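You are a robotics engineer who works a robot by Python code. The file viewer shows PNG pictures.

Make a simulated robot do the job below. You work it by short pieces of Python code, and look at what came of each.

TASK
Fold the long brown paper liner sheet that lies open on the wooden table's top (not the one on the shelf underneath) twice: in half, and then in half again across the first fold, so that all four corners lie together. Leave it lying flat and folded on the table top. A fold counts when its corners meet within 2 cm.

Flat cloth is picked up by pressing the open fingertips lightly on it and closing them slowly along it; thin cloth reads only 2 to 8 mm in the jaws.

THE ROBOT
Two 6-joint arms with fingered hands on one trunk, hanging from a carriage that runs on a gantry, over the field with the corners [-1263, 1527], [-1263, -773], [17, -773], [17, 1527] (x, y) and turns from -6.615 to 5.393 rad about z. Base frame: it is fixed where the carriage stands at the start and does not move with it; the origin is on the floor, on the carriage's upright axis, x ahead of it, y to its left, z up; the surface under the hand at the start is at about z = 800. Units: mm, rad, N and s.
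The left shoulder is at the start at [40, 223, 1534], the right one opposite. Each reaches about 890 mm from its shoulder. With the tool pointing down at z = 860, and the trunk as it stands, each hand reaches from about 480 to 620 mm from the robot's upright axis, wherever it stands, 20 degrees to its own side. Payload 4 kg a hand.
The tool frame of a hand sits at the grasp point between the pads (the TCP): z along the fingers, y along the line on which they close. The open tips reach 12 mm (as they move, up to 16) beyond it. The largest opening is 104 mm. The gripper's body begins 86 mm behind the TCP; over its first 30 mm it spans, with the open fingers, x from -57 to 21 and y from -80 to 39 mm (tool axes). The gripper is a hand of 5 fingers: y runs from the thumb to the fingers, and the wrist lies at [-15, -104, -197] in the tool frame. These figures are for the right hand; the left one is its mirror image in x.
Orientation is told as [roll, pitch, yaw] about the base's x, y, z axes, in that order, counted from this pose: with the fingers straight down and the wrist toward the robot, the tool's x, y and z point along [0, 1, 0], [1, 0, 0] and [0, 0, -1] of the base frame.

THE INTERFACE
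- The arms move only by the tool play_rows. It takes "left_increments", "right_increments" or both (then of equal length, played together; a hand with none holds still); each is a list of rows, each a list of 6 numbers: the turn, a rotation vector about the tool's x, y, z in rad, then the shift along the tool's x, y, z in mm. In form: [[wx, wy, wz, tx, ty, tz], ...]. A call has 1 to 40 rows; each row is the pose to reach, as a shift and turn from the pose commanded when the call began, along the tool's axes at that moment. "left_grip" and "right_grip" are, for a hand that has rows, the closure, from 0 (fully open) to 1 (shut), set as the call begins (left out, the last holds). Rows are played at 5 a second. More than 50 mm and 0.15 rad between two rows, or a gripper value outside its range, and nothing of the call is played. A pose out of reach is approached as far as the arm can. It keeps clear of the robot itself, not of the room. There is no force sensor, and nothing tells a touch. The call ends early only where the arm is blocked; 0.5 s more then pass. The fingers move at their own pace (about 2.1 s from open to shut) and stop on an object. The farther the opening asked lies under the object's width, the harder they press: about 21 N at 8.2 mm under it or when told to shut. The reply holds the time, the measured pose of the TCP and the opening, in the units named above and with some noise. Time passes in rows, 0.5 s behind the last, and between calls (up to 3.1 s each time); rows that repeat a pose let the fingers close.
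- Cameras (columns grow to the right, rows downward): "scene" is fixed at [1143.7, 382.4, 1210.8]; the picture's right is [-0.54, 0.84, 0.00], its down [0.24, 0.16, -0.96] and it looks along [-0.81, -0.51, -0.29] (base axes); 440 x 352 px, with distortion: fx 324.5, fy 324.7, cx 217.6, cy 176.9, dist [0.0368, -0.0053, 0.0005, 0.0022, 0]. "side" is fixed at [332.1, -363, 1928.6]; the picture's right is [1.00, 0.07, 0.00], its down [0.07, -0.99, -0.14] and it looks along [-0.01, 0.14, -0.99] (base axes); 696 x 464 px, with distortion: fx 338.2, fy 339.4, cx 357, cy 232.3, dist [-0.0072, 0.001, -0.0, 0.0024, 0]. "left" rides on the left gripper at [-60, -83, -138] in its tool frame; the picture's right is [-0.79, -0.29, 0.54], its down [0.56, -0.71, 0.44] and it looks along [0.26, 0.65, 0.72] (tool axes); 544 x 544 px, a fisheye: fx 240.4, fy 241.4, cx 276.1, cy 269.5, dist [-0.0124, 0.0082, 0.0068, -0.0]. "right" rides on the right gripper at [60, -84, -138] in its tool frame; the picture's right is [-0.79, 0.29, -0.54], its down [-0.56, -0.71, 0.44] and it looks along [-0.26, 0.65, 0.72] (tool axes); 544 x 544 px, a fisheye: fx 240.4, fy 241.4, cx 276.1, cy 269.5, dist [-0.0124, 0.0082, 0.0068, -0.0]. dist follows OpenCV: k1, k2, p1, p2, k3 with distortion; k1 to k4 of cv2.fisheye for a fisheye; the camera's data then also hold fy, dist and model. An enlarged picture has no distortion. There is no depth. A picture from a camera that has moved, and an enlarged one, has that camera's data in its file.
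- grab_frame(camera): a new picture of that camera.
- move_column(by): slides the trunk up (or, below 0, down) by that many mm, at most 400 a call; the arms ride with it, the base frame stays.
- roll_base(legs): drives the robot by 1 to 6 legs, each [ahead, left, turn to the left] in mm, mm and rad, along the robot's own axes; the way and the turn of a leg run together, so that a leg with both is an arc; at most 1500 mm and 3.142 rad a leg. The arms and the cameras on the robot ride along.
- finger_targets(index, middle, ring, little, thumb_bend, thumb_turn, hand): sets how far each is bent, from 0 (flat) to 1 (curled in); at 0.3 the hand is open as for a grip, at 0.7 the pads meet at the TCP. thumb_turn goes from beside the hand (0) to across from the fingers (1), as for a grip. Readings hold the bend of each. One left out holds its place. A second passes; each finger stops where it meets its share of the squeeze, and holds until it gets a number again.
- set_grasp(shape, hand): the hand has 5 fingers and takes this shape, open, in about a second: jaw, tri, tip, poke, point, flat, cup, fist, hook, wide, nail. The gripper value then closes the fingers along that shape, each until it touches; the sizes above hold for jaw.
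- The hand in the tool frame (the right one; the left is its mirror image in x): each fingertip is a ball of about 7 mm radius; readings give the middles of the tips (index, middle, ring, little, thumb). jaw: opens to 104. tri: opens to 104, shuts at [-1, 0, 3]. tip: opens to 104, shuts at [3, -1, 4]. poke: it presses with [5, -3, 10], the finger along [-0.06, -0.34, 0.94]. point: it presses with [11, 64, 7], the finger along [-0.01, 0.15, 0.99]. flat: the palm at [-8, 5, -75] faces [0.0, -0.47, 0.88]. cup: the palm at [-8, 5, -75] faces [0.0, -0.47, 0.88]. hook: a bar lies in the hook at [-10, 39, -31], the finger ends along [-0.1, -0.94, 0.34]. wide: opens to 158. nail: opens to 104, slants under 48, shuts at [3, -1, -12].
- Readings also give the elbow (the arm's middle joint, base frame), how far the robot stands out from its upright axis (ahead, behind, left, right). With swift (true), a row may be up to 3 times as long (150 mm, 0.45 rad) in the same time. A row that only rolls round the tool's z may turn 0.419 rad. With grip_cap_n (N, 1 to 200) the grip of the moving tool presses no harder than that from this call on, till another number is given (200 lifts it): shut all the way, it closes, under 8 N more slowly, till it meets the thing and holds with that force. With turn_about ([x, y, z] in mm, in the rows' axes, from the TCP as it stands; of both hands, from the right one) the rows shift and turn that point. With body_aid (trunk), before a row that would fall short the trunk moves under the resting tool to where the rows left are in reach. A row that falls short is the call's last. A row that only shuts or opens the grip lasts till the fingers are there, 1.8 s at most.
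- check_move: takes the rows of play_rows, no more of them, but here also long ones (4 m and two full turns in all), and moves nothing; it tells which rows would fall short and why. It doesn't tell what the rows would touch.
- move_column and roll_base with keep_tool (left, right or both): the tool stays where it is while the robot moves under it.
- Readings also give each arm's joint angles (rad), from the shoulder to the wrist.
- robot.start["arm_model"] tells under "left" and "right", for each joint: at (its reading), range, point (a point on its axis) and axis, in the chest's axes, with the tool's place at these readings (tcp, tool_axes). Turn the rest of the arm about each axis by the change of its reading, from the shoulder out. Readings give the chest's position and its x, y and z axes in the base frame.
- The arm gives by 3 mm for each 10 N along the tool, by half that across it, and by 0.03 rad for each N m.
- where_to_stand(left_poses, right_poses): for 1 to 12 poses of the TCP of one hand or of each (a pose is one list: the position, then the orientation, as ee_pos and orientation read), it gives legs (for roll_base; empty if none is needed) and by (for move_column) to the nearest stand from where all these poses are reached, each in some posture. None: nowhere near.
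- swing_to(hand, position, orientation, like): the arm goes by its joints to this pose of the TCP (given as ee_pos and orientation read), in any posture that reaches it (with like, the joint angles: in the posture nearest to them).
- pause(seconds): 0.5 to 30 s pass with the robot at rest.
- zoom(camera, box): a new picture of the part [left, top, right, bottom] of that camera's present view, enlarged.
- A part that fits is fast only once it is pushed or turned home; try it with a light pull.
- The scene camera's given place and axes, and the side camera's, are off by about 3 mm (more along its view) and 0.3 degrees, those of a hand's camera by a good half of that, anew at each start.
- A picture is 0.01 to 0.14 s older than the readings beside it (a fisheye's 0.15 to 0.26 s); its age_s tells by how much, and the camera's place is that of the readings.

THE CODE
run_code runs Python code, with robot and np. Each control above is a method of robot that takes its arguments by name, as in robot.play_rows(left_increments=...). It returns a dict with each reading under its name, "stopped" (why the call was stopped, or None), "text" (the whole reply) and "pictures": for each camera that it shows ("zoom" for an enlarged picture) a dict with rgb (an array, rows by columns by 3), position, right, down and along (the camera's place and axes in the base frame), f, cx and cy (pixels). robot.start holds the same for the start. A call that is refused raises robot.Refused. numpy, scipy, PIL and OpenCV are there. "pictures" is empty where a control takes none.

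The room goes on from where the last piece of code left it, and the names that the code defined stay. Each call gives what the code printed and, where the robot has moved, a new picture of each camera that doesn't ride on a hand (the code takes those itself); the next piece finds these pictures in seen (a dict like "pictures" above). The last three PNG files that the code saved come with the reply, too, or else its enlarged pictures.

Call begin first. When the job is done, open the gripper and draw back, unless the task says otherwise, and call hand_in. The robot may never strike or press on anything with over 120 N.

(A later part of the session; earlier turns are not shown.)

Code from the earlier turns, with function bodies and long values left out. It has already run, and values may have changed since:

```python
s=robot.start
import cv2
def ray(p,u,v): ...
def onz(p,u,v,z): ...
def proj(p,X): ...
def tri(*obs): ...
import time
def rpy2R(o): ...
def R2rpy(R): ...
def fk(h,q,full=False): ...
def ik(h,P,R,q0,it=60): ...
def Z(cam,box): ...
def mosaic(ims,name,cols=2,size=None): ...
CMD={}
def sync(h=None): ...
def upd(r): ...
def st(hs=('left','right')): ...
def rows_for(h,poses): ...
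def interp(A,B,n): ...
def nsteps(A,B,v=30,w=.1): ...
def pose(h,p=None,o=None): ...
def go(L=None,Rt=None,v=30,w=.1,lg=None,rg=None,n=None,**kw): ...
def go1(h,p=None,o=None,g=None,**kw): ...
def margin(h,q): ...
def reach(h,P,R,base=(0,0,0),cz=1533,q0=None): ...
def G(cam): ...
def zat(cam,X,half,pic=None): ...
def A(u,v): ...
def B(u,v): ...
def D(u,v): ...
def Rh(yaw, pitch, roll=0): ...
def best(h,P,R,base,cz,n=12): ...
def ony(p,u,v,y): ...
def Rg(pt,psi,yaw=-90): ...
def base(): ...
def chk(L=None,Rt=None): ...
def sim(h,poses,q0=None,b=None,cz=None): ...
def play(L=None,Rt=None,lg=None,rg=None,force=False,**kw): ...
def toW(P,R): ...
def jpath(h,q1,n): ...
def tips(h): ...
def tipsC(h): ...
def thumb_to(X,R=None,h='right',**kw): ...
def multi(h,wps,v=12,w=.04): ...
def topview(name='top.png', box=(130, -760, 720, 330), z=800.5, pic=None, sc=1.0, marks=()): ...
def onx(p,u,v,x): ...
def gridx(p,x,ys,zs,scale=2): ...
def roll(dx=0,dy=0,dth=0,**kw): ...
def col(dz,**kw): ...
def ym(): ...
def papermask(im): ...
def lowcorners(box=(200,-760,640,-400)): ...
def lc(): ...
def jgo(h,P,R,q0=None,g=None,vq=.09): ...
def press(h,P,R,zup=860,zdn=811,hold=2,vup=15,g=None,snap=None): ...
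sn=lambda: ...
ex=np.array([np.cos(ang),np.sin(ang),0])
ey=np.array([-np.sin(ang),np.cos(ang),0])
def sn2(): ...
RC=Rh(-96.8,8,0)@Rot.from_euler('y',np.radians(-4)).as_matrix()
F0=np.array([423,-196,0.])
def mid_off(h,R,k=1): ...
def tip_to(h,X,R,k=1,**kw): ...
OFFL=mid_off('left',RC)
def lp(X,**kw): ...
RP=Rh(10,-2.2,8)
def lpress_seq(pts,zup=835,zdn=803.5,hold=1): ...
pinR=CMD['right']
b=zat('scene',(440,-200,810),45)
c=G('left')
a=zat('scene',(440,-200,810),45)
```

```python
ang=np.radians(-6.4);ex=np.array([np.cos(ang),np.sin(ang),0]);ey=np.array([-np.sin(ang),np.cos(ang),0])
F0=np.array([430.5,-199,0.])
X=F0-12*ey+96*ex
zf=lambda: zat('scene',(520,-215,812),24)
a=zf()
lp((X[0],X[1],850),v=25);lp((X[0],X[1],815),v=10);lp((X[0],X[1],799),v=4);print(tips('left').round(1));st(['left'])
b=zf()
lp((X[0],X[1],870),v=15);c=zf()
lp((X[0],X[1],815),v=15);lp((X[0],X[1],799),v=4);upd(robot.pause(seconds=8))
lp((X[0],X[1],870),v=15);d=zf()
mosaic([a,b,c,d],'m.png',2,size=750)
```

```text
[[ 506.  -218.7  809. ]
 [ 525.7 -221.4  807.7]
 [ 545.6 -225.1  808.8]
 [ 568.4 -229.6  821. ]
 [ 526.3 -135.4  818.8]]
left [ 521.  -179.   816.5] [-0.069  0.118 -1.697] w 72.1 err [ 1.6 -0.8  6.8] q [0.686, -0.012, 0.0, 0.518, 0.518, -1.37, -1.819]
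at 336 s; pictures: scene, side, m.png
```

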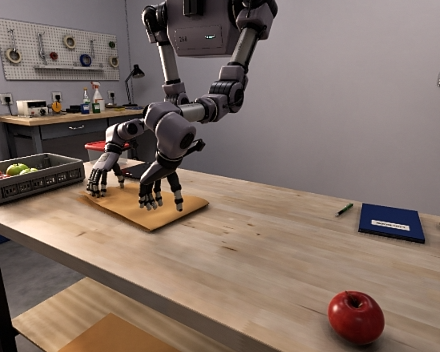

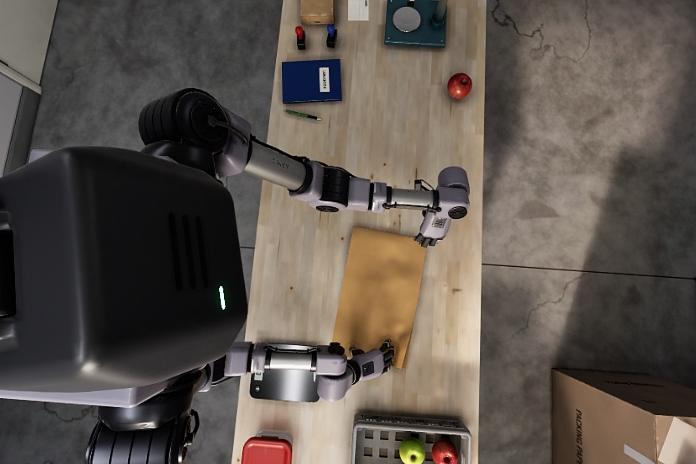

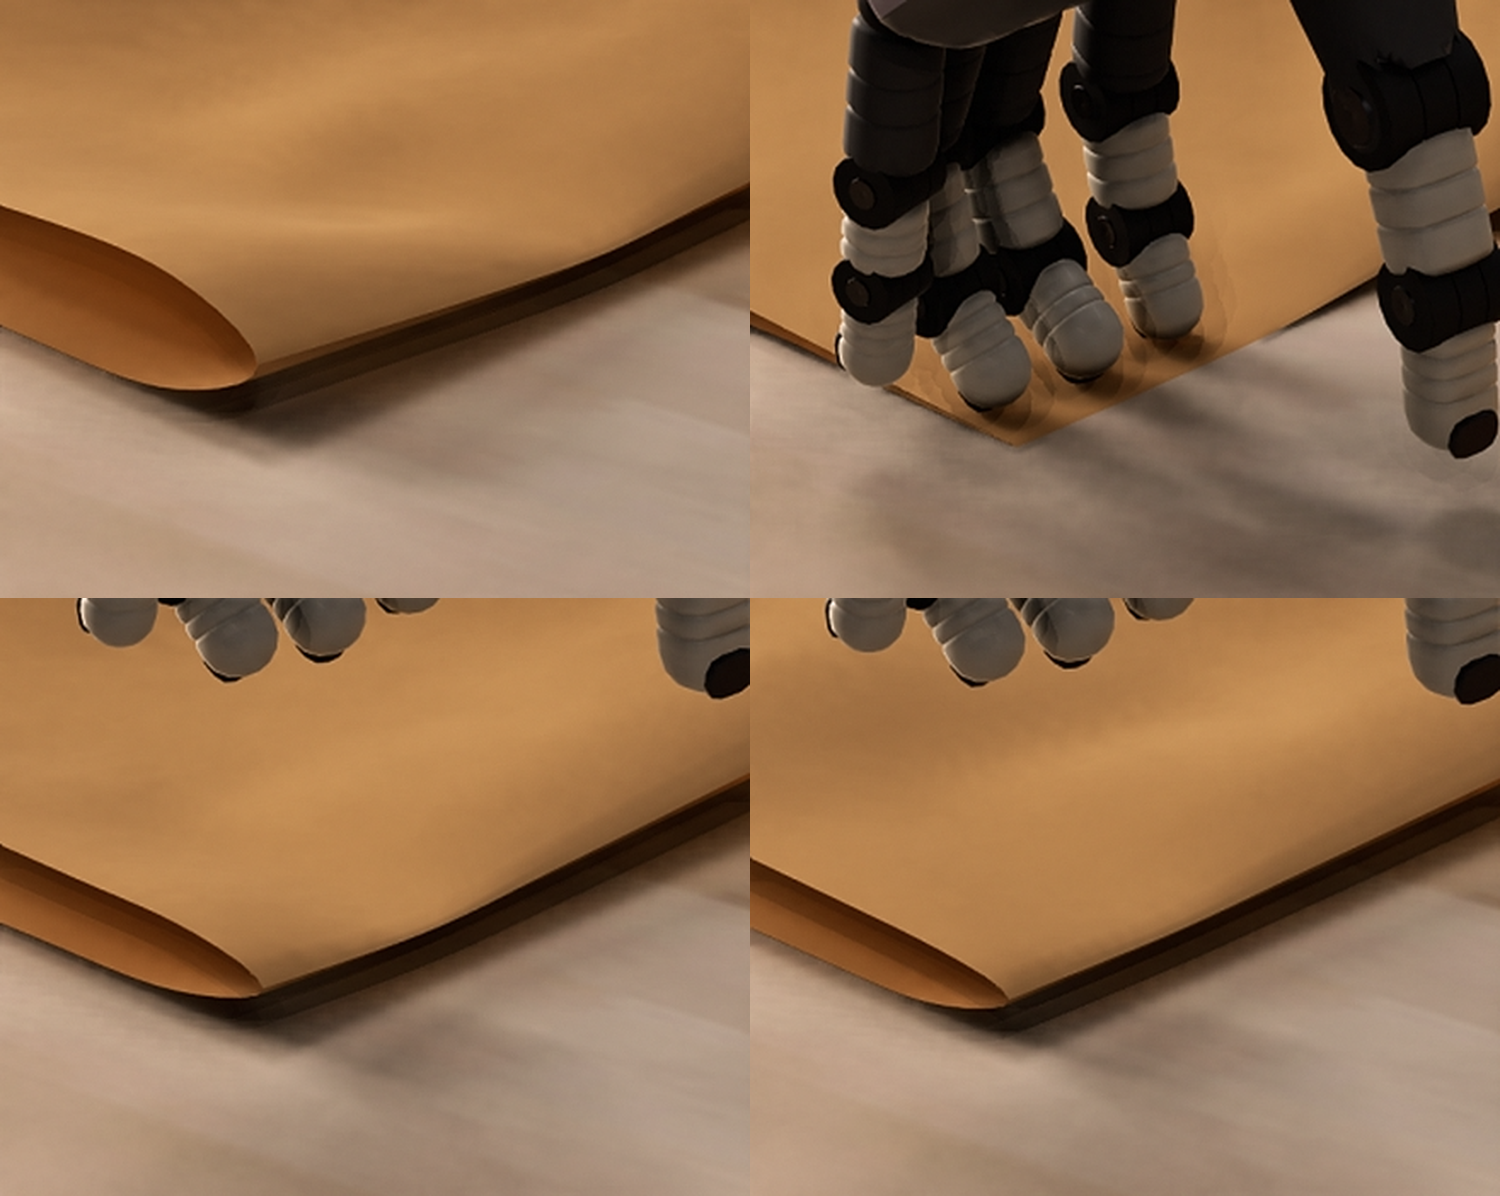

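```python
lpress_seq([F0-12*ey+s_*ex for s_ in (45,-5,-55,-98)],zup=835,zdn=799,hold=18)
lp((400,-80,870),v=25)
a=zat('scene',(440,-200,810),45)
lpress_seq([F0-12*ey+s_*ex for s_ in (-88,-35,15,66,100)],zup=835,zdn=799,hold=18)
lp((400,-80,870),v=25)
b=zat('scene',(440,-200,810),45)
mosaic([a,b],'m.png',2,size=750)
```

```text
at 400 s; pictures: scene, side, m.png
```

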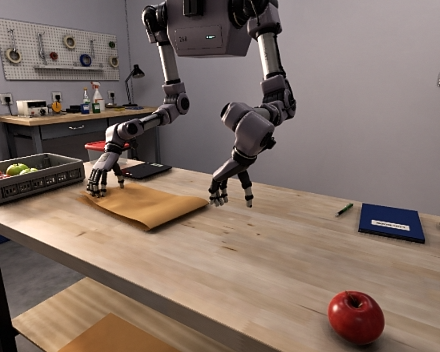

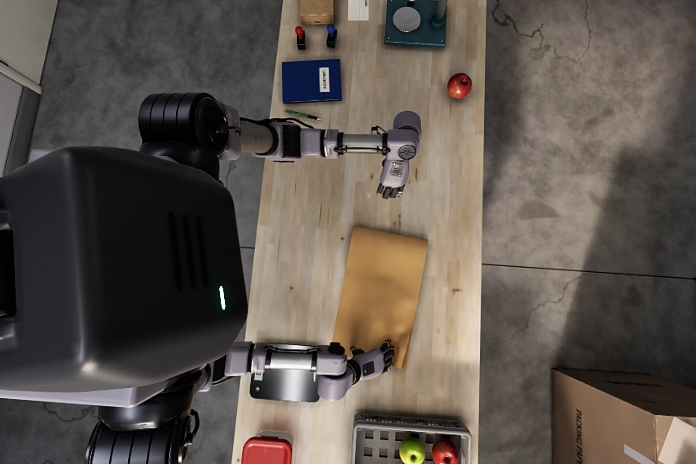

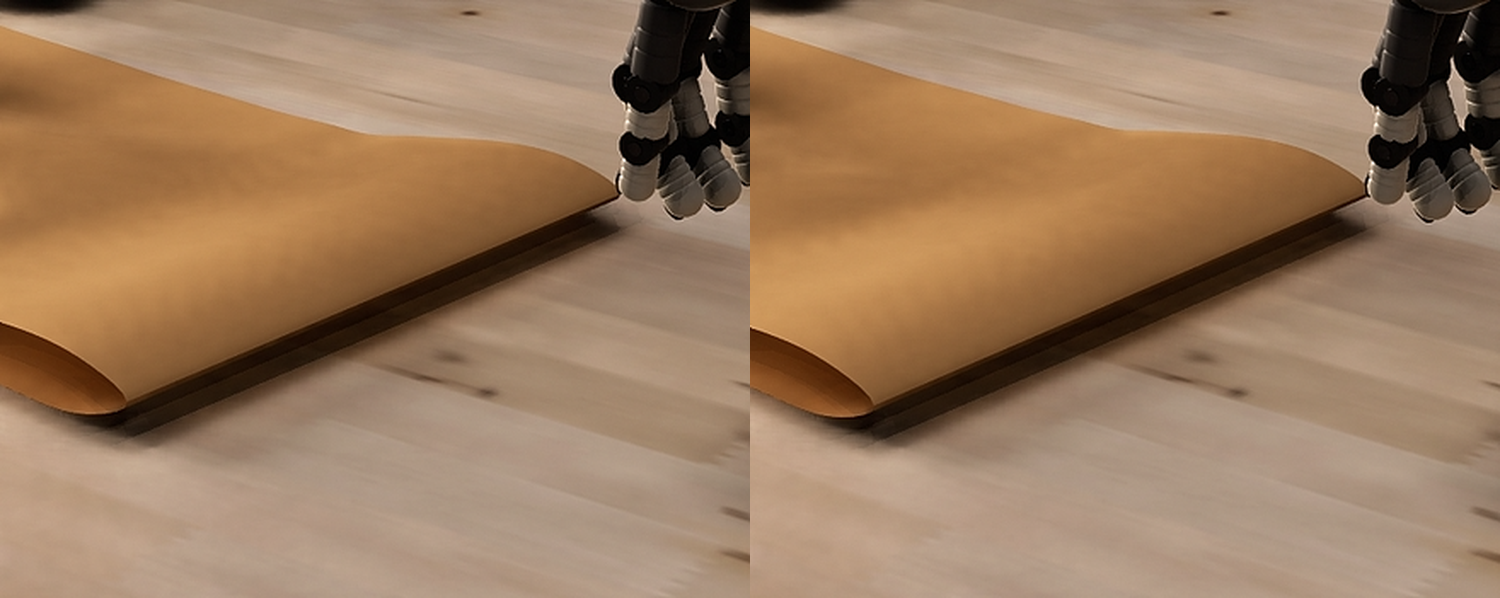

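```python
def profile_view(p,origin,eu,u0,u1,z0=795,z1=860,sc=4):
    us=np.arange(u0,u1,1/sc);zs_=np.arange(z1,z0,-1/sc)
    U,Zz=np.meshgrid(us,zs_)
    X=np.array(origin,float)[None]*[1,1,0]+U.ravel()[:,None]*eu[None]+np.c_[np.zeros((U.size,2)),Zz.ravel()]
    uv=proj(p,X).astype(np.float32)
    im=cv2.remap(p['rgb'],uv[:,0].reshape(U.shape),uv[:,1].reshape(U.shape),cv2.INTER_CUBIC).copy()
    for u in range(int(np.ceil(u0/20)*20),int(u1),20):
        for z in range(800,int(z1),10):
            cv2.drawMarker(im,(int((u-u0)*sc),int((z1-z)*sc)),(0,255,255),cv2.MARKER_CROSS,3)
        cv2.putText(im,str(u),(int((u-u0)*sc)-10,10),0,.35,(0,255,255),1)
    return im
def pv(): return profile_view(zat('scene',(545,-290,812),36),F0+124*ex,ey,-200,30,785,850,5)
ims=[pv()]
upd(robot.pause(seconds=20));ims.append(pv())
X=F0-16*ey+96*ex
lp((X[0],X[1],850),v=25);lp((X[0],X[1],815),v=10);lp((X[0],X[1],795),v=4);st(['left']);upd(robot.pause(seconds=20))
lp((X[0],X[1],850),v=15);lp((480,-130,890),v=40);ims.append(pv())
upd(robot.pause(seconds=20));ims.append(pv())
mosaic(ims,'m.png',1)
```

```text
left [ 520.4 -182.8  815.6] [-0.069  0.105 -1.703] w 71.1 err [ 1.5 -0.7  9.9] q [0.702, -0.014, 0.0, 0.48, 0.531, -1.356, -1.834]
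at 472 s; pictures: scene, side, m.png
```

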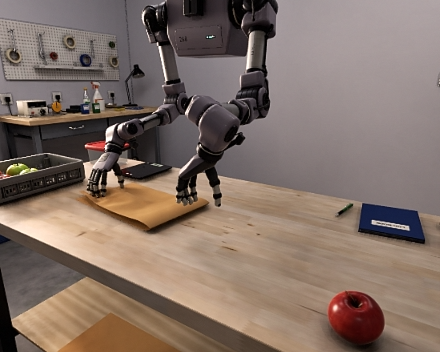

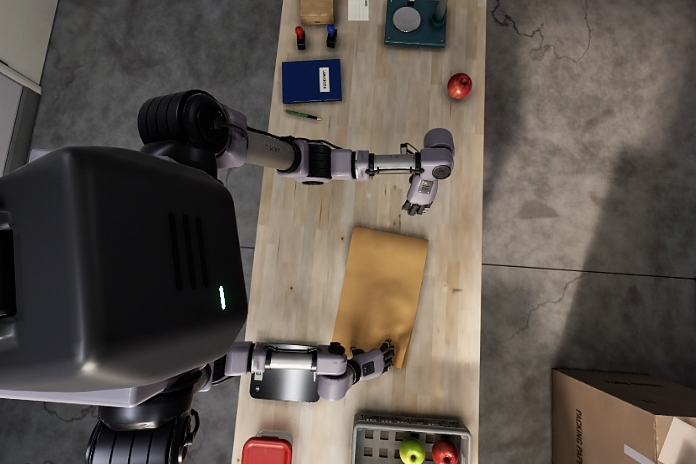

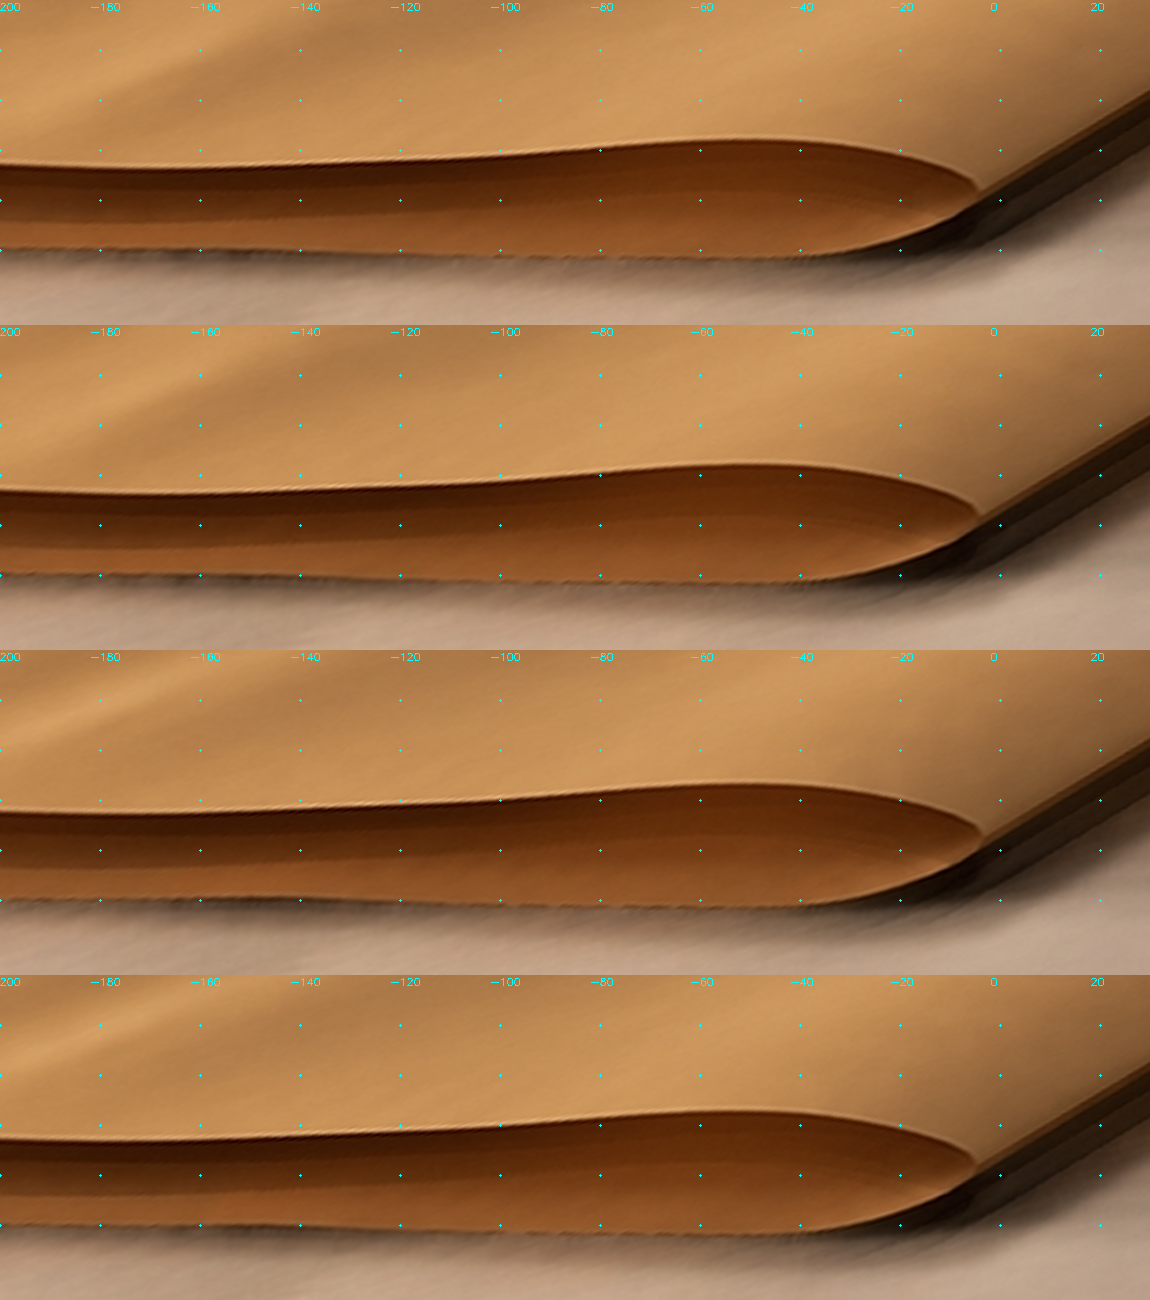

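```python
go1('right',(385,-570,835),v=5);go1('right',(400,-730,960),v=25)
lp((400,-30,900),v=30)
upd(robot.pause(seconds=2))
_=topview('top.png',(200,-680,640,-100),sc=1.5)
mosaic([zat('scene',(450,-400,810),75),zat('scene',(480,-560,810),30)],'m.png',2,size=750)
```

```text
at 485 s; pictures: scene, side, top.png, m.png
```

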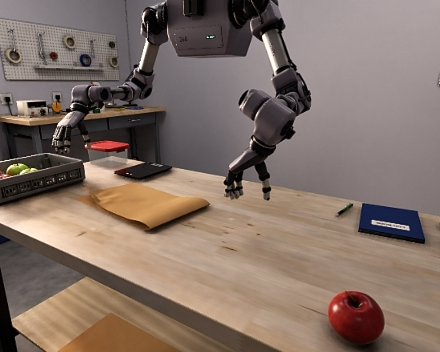

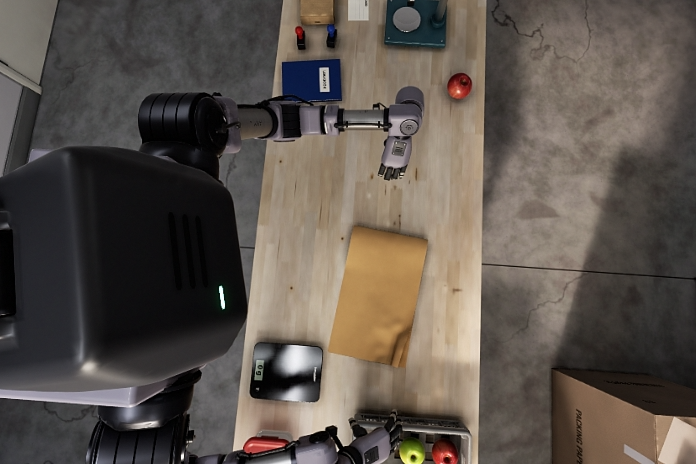

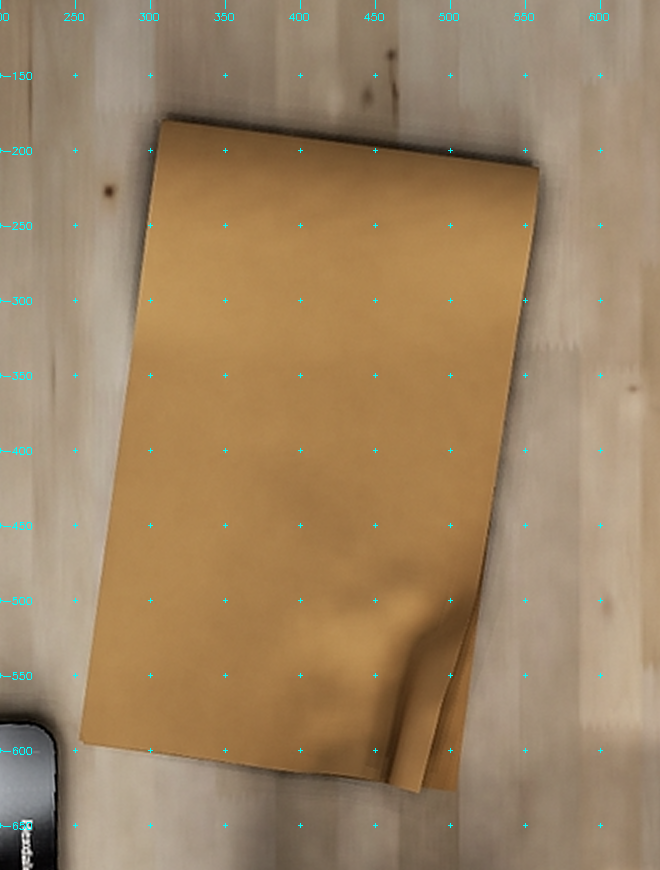

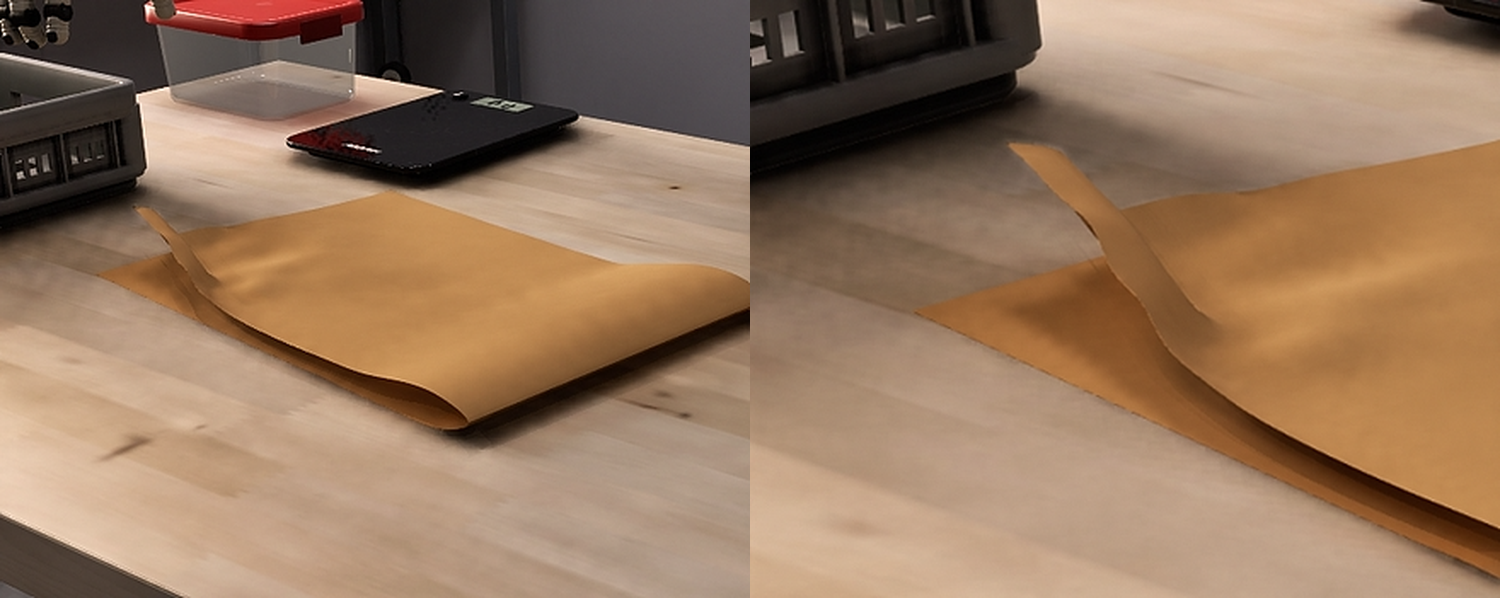

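```python
a=zat('scene',(480,-560,810),30);b=zat('side',(470,-560,810),32)
mosaic([a,b],'m.png',2,size=750)
sideP=s['pictures']['side']
def from_top(x,y): return (sideP,*proj(sideP,(x,y,800.5))[0])
print(tri(A(1008-750,143),from_top(479,-629)), tri(A(915-750,314),from_top(505,-627)))
```

```text
(array([ 472.37624263, -617.91274654,  844.23760878]), [np.float64(1.1154993373053532), np.float64(1.1154993373056385)]) (array([ 503.677178  , -625.94350296,  800.30734012]), [np.float64(1.6274871574924437), np.float64(1.6274871574925196)])
at 487 s; pictures: m.png
```

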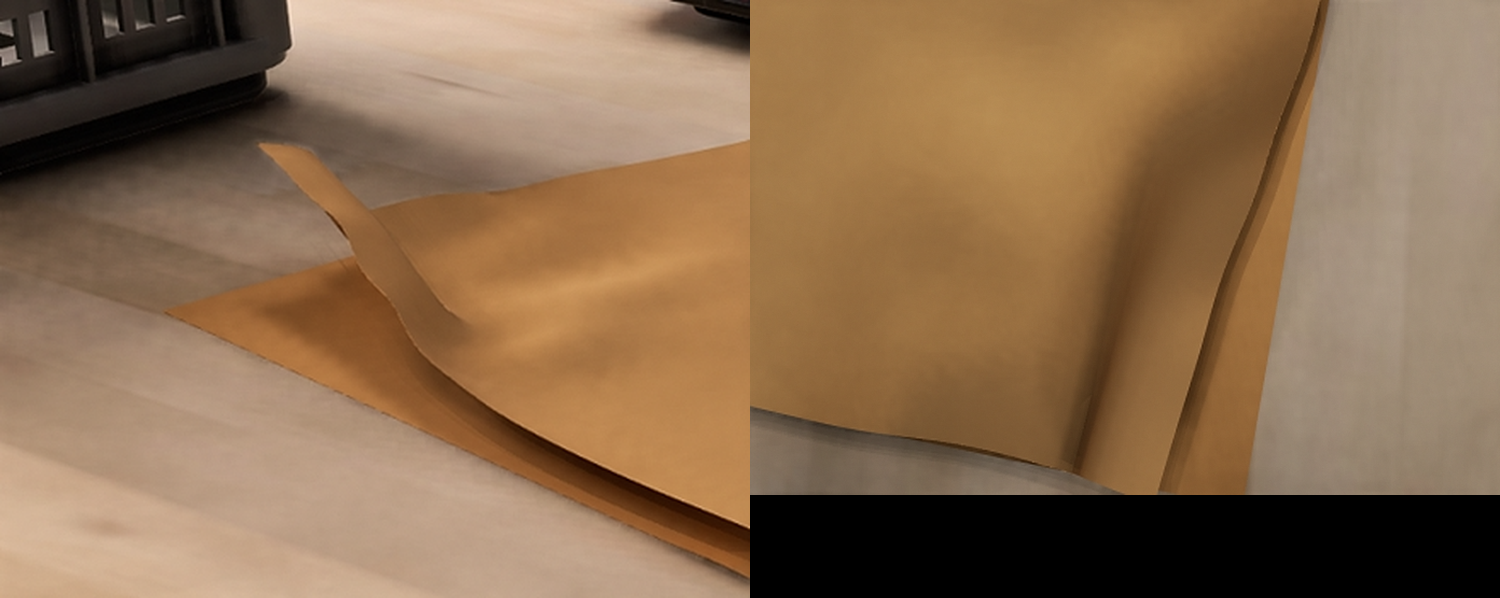

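```python
roll(0,80)
def thumb_pose(X,R,g):
    return (np.array(X,float)-R@np.array([0,-(59-52.5*g),3.]),R)
TH=np.array([392,-570,807.])
R1=Rh(-6.4,-16,4)
go(Rt=thumb_pose(TH+[0,0,80],R1,.5),rg=.5,v=25)
go(Rt=thumb_pose(TH+[0,0,14],R1,.5),v=10)
print(tips('right').round(1))
a=zat('scene',(470,-570,820),30)
go(Rt=thumb_pose(TH+[0,0,-1],R1,.5),v=4)
print(tips('right').round(1))
b=zat('scene',(470,-570,820),30)
mosaic([a,b,G('right')],'m.png',2,size=750)
```

```text
[[ 454.4 -567.1  841.1]
 [ 452.3 -585.6  839.4]
 [ 451.8 -605.8  841.2]
 [ 445.4 -626.7  852. ]
 [ 389.1 -568.8  823.2]]
[[ 452.9 -567.5  827.2]
 [ 450.8 -586.   825.6]
 [ 450.3 -606.2  827.3]
 [ 444.  -627.1  838.2]
 [ 388.5 -569.3  808.3]]
at 495 s; pictures: scene, side, m.png
```

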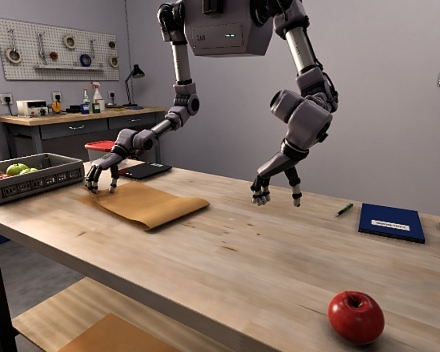

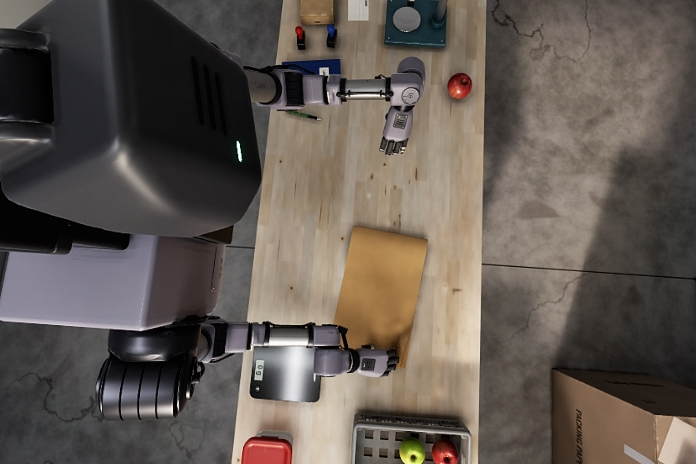

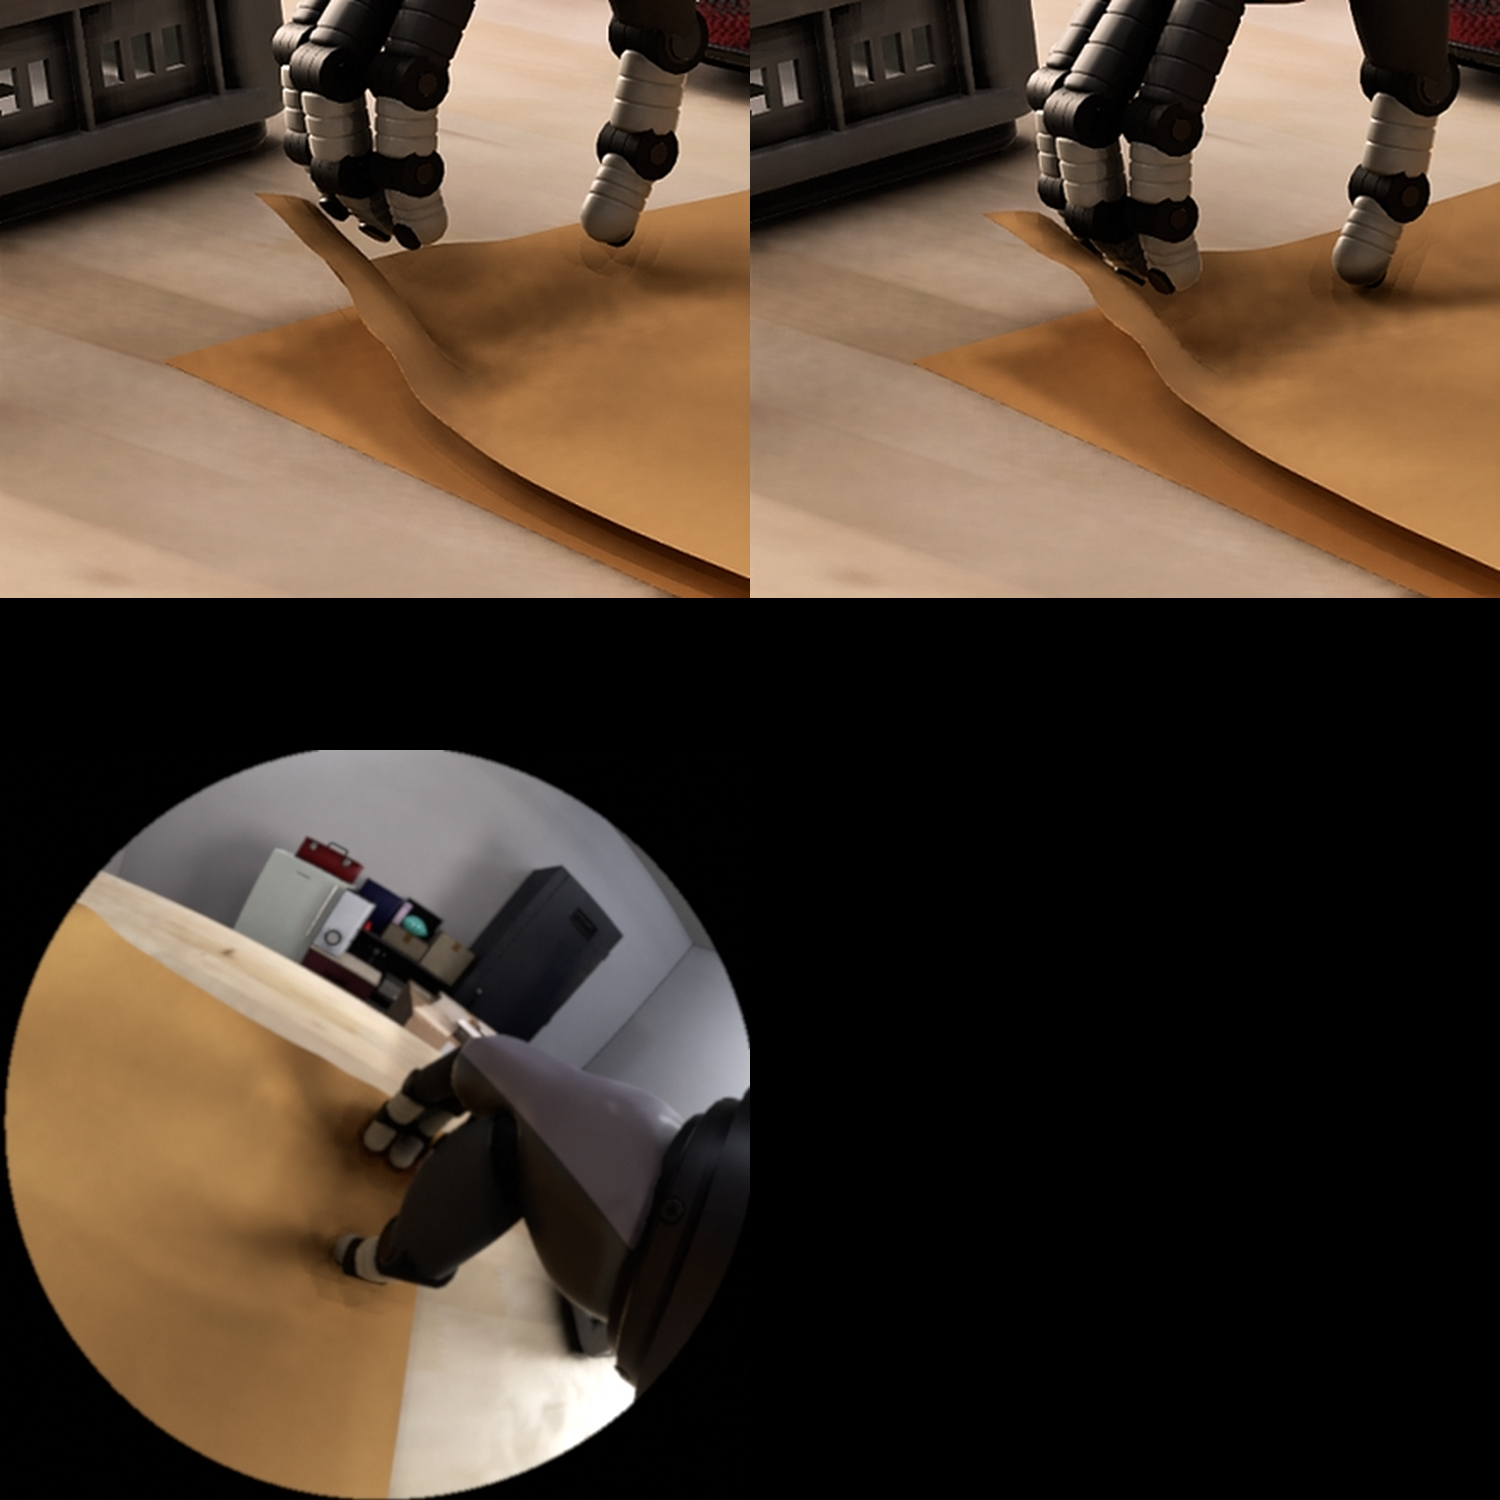

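```python
upd(robot.finger_targets(index=.36,middle=.36,ring=.36,little=.36,hand='right'))
R2=Rh(-6.4,-8,4);R3=Rh(-6.4,0,4)
go(Rt=thumb_pose(TH+[0,0,-1],R2,.5),w=.03)
a=zat('scene',(470,-570,820),30)
upd(robot.finger_targets(index=.27,middle=.27,ring=.27,little=.27,hand='right'))
go(Rt=thumb_pose(TH+[0,0,-2],R3,.5),w=.03)
print(tips('right').round(1));st(['right'])
b=zat('scene',(470,-570,820),30)
mosaic([a,b,G('right'),zat('side',(470,-560,810),32)],'m.png',2,size=750)
```

```text
[[ 480.6 -569.2  808.2]
 [ 488.  -590.2  808.3]
 [ 485.  -612.3  810.1]
 [ 476.3 -635.5  827.3]
 [ 393.3 -568.7  809.5]]
right [ 426.1 -573.4  811.8] [ 0.064 -0.002 -0.113] w 72.1 err [1.6 0.5 3.8] q [-0.185, 0.03, 0.0, 1.564, 0.0, -0.73, 0.155]
at 500 s; pictures: scene, side, m.png
```

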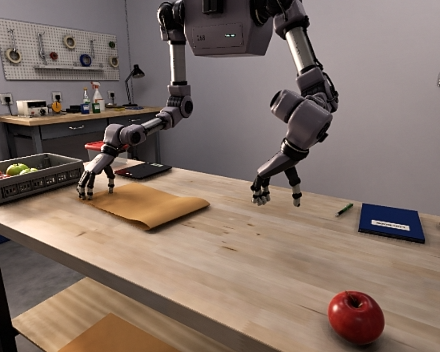

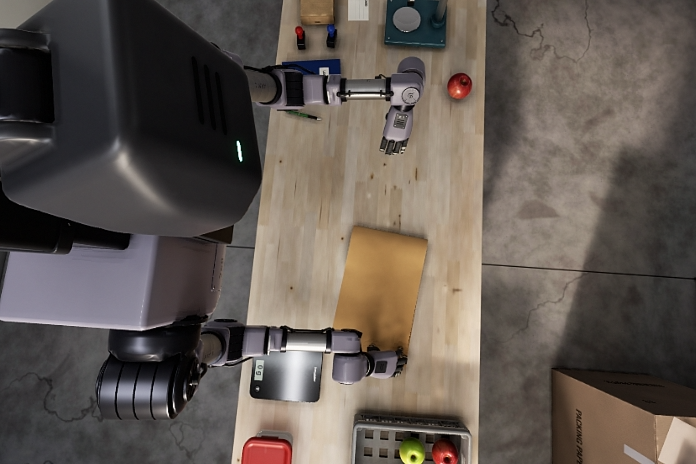

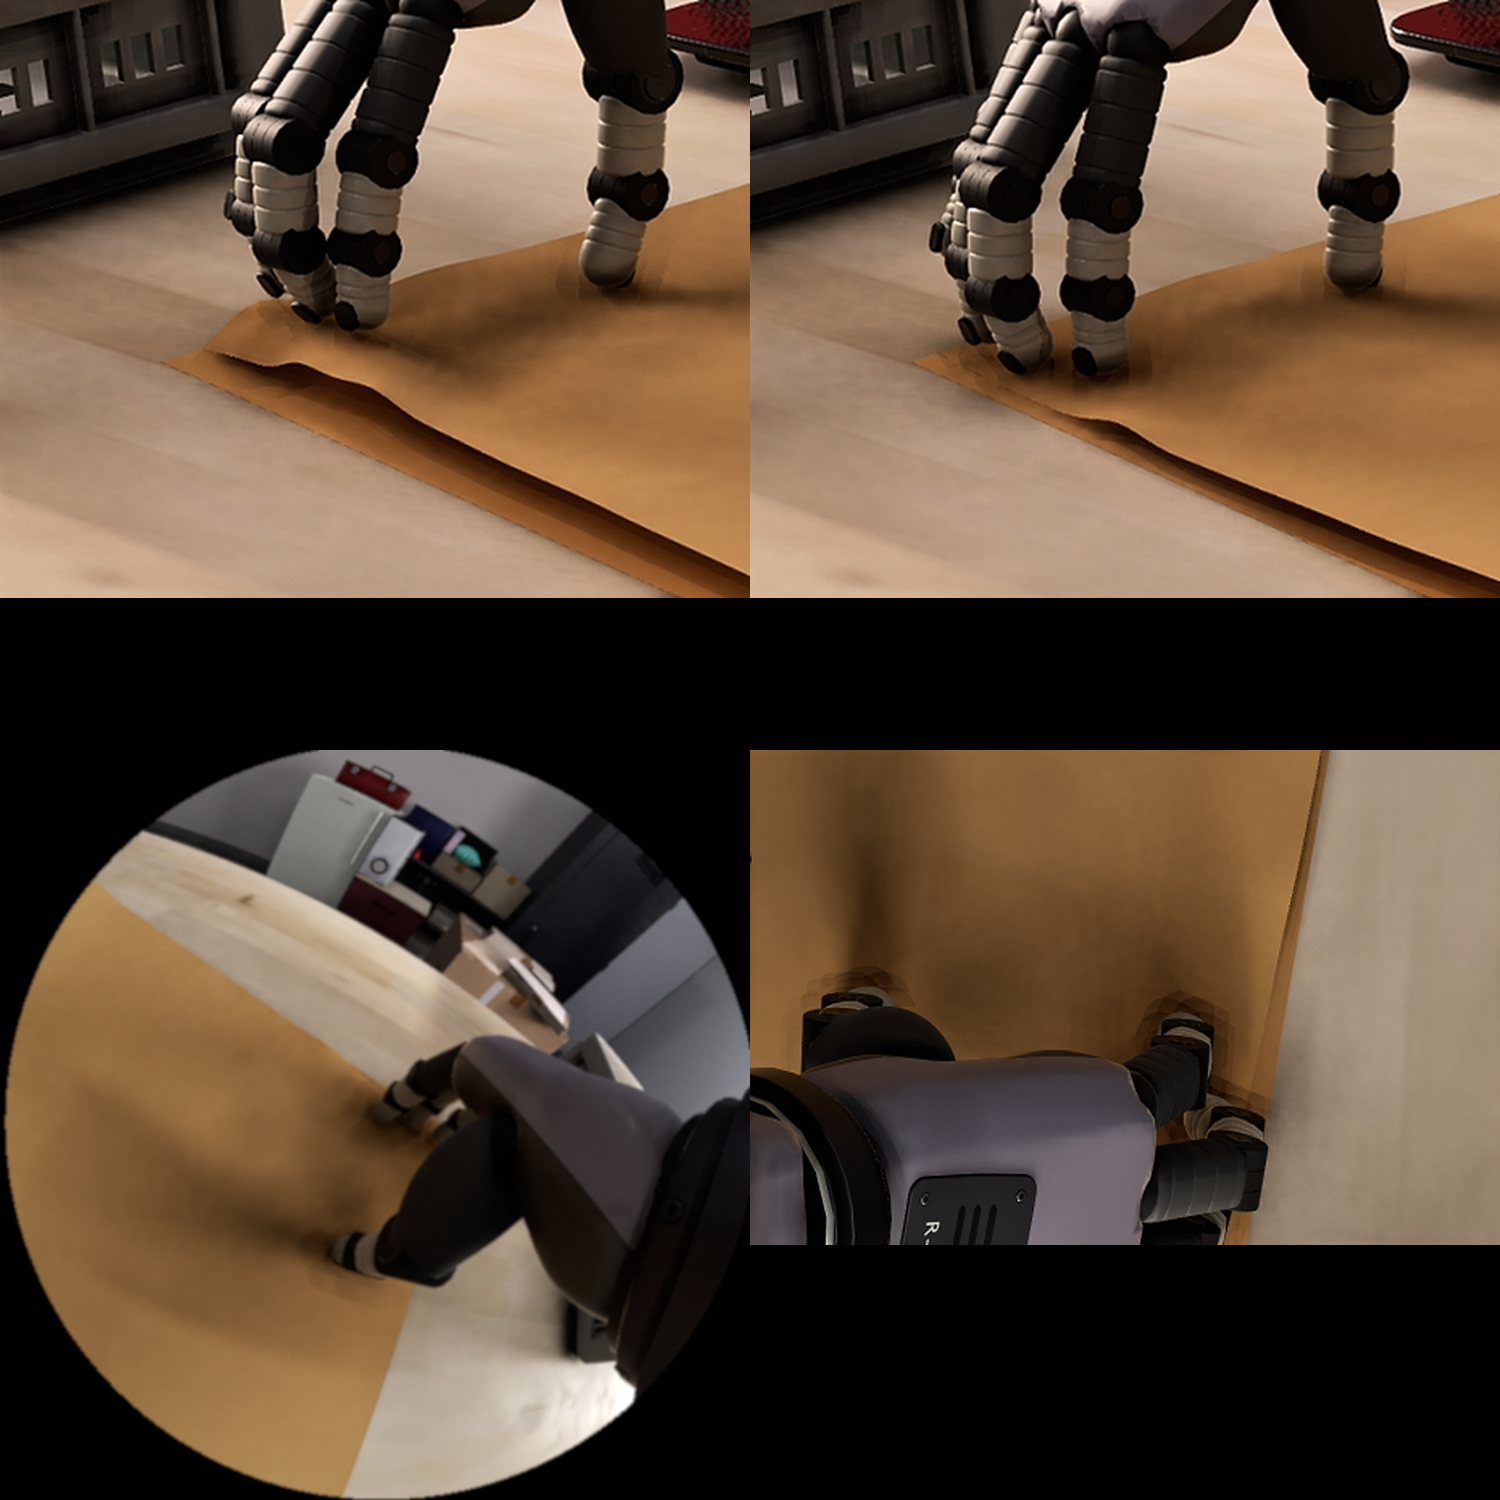

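```python
upd(robot.pause(seconds=10))
PIN=CMD['right']
go1('right',PIN[0]+[0,0,25],v=6);go1('right',PIN[0]+[-20,-90,110],v=25)
upd(robot.pause(seconds=3))
a=zat('scene',(480,-560,810),30);b=zat('side',(470,-570,810),32)
mosaic([a,b],'m.png',2,size=750)
```

```text
at 516 s; pictures: scene, side, m.png
```

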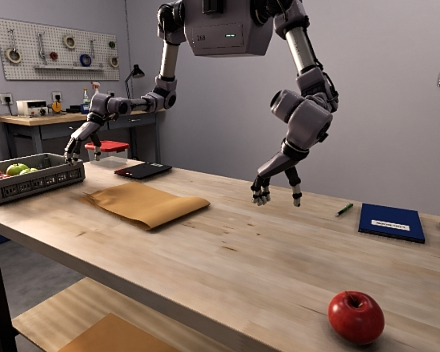

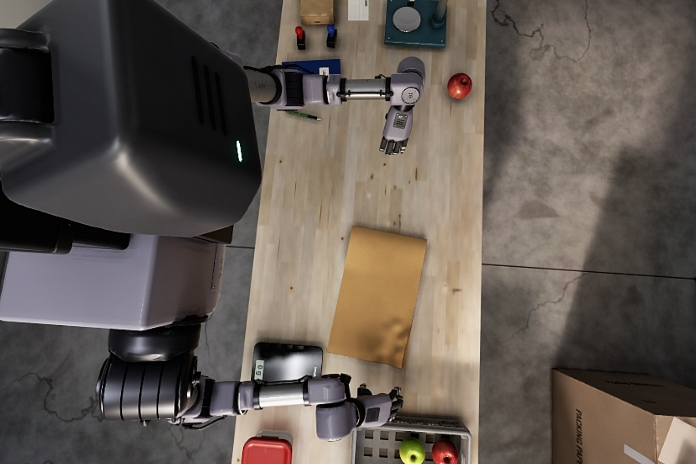

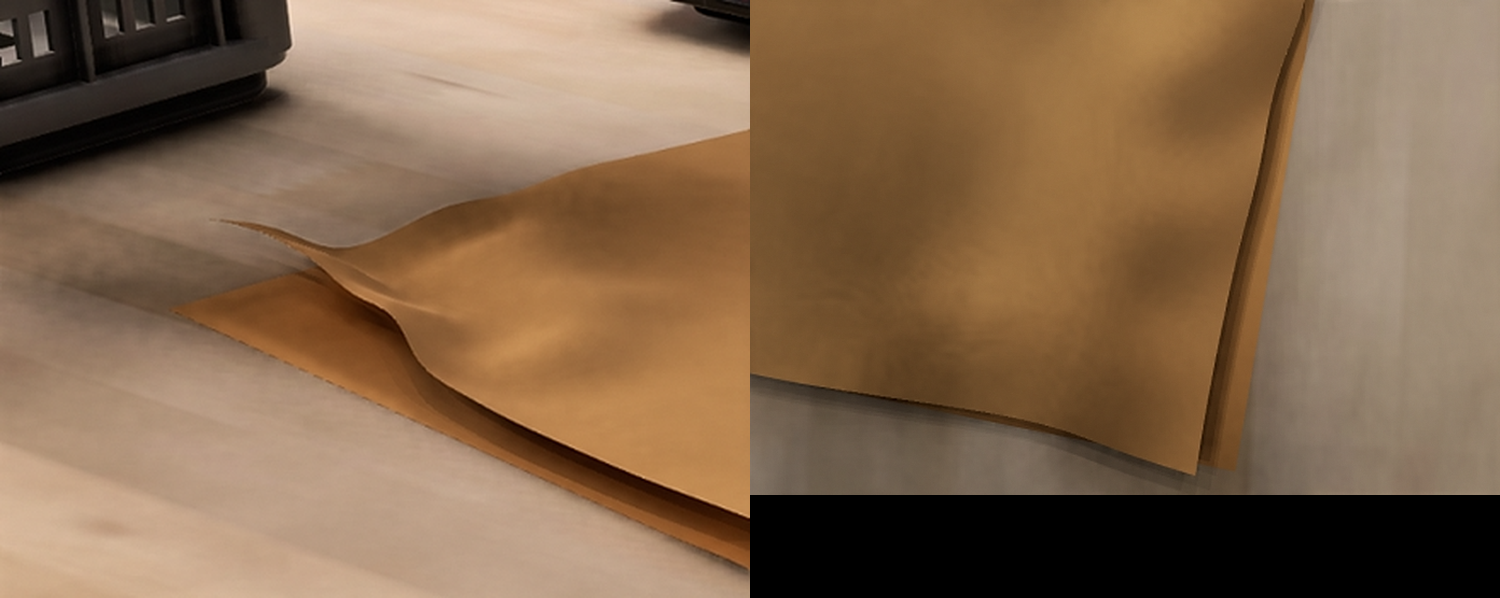

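```python
print(tri(A(210,220),B(1196,476)),tri(A(172,313),B(1236,471)))
t0=time.time()
go1('right',PIN[0]+[-3,0,40],v=25,g=0.1);go1('right',PIN[0]+[-3,0,8],v=8);go1('right',PIN[0]+[-3,0,-1],v=3)
print(tips('right').round(1))
c=zat('scene',(480,-560,810),30)
for i in range(3): upd(robot.pause(seconds=30))
go1('right',PIN[0]+[0,0,25],v=6);go1('right',PIN[0]+[-20,-90,110],v=25)
upd(robot.pause(seconds=3))
a=zat('scene',(480,-560,810),30);b=zat('side',(470,-570,810),32)
mosaic([a,b,c],'m.png',2,size=750); print(time.time()-t0)
```

```text
(array([ 487.17961868, -623.11426681,  824.2492469 ]), [np.float64(1.1505087382421353), np.float64(1.1505087382423955)]) (array([ 501.2053523 , -626.47620299,  799.7168034 ]), [np.float64(1.6772415863028423), np.float64(1.6772415863027577)])
[[ 478.7 -568.2  809.5]
 [ 475.4 -587.6  809.3]
 [ 474.1 -609.6  810.8]
 [ 468.9 -631.9  825.1]
 [ 368.7 -565.9  807.9]]
224.9632213115692
at 616 s; pictures: scene, side, m.png
```

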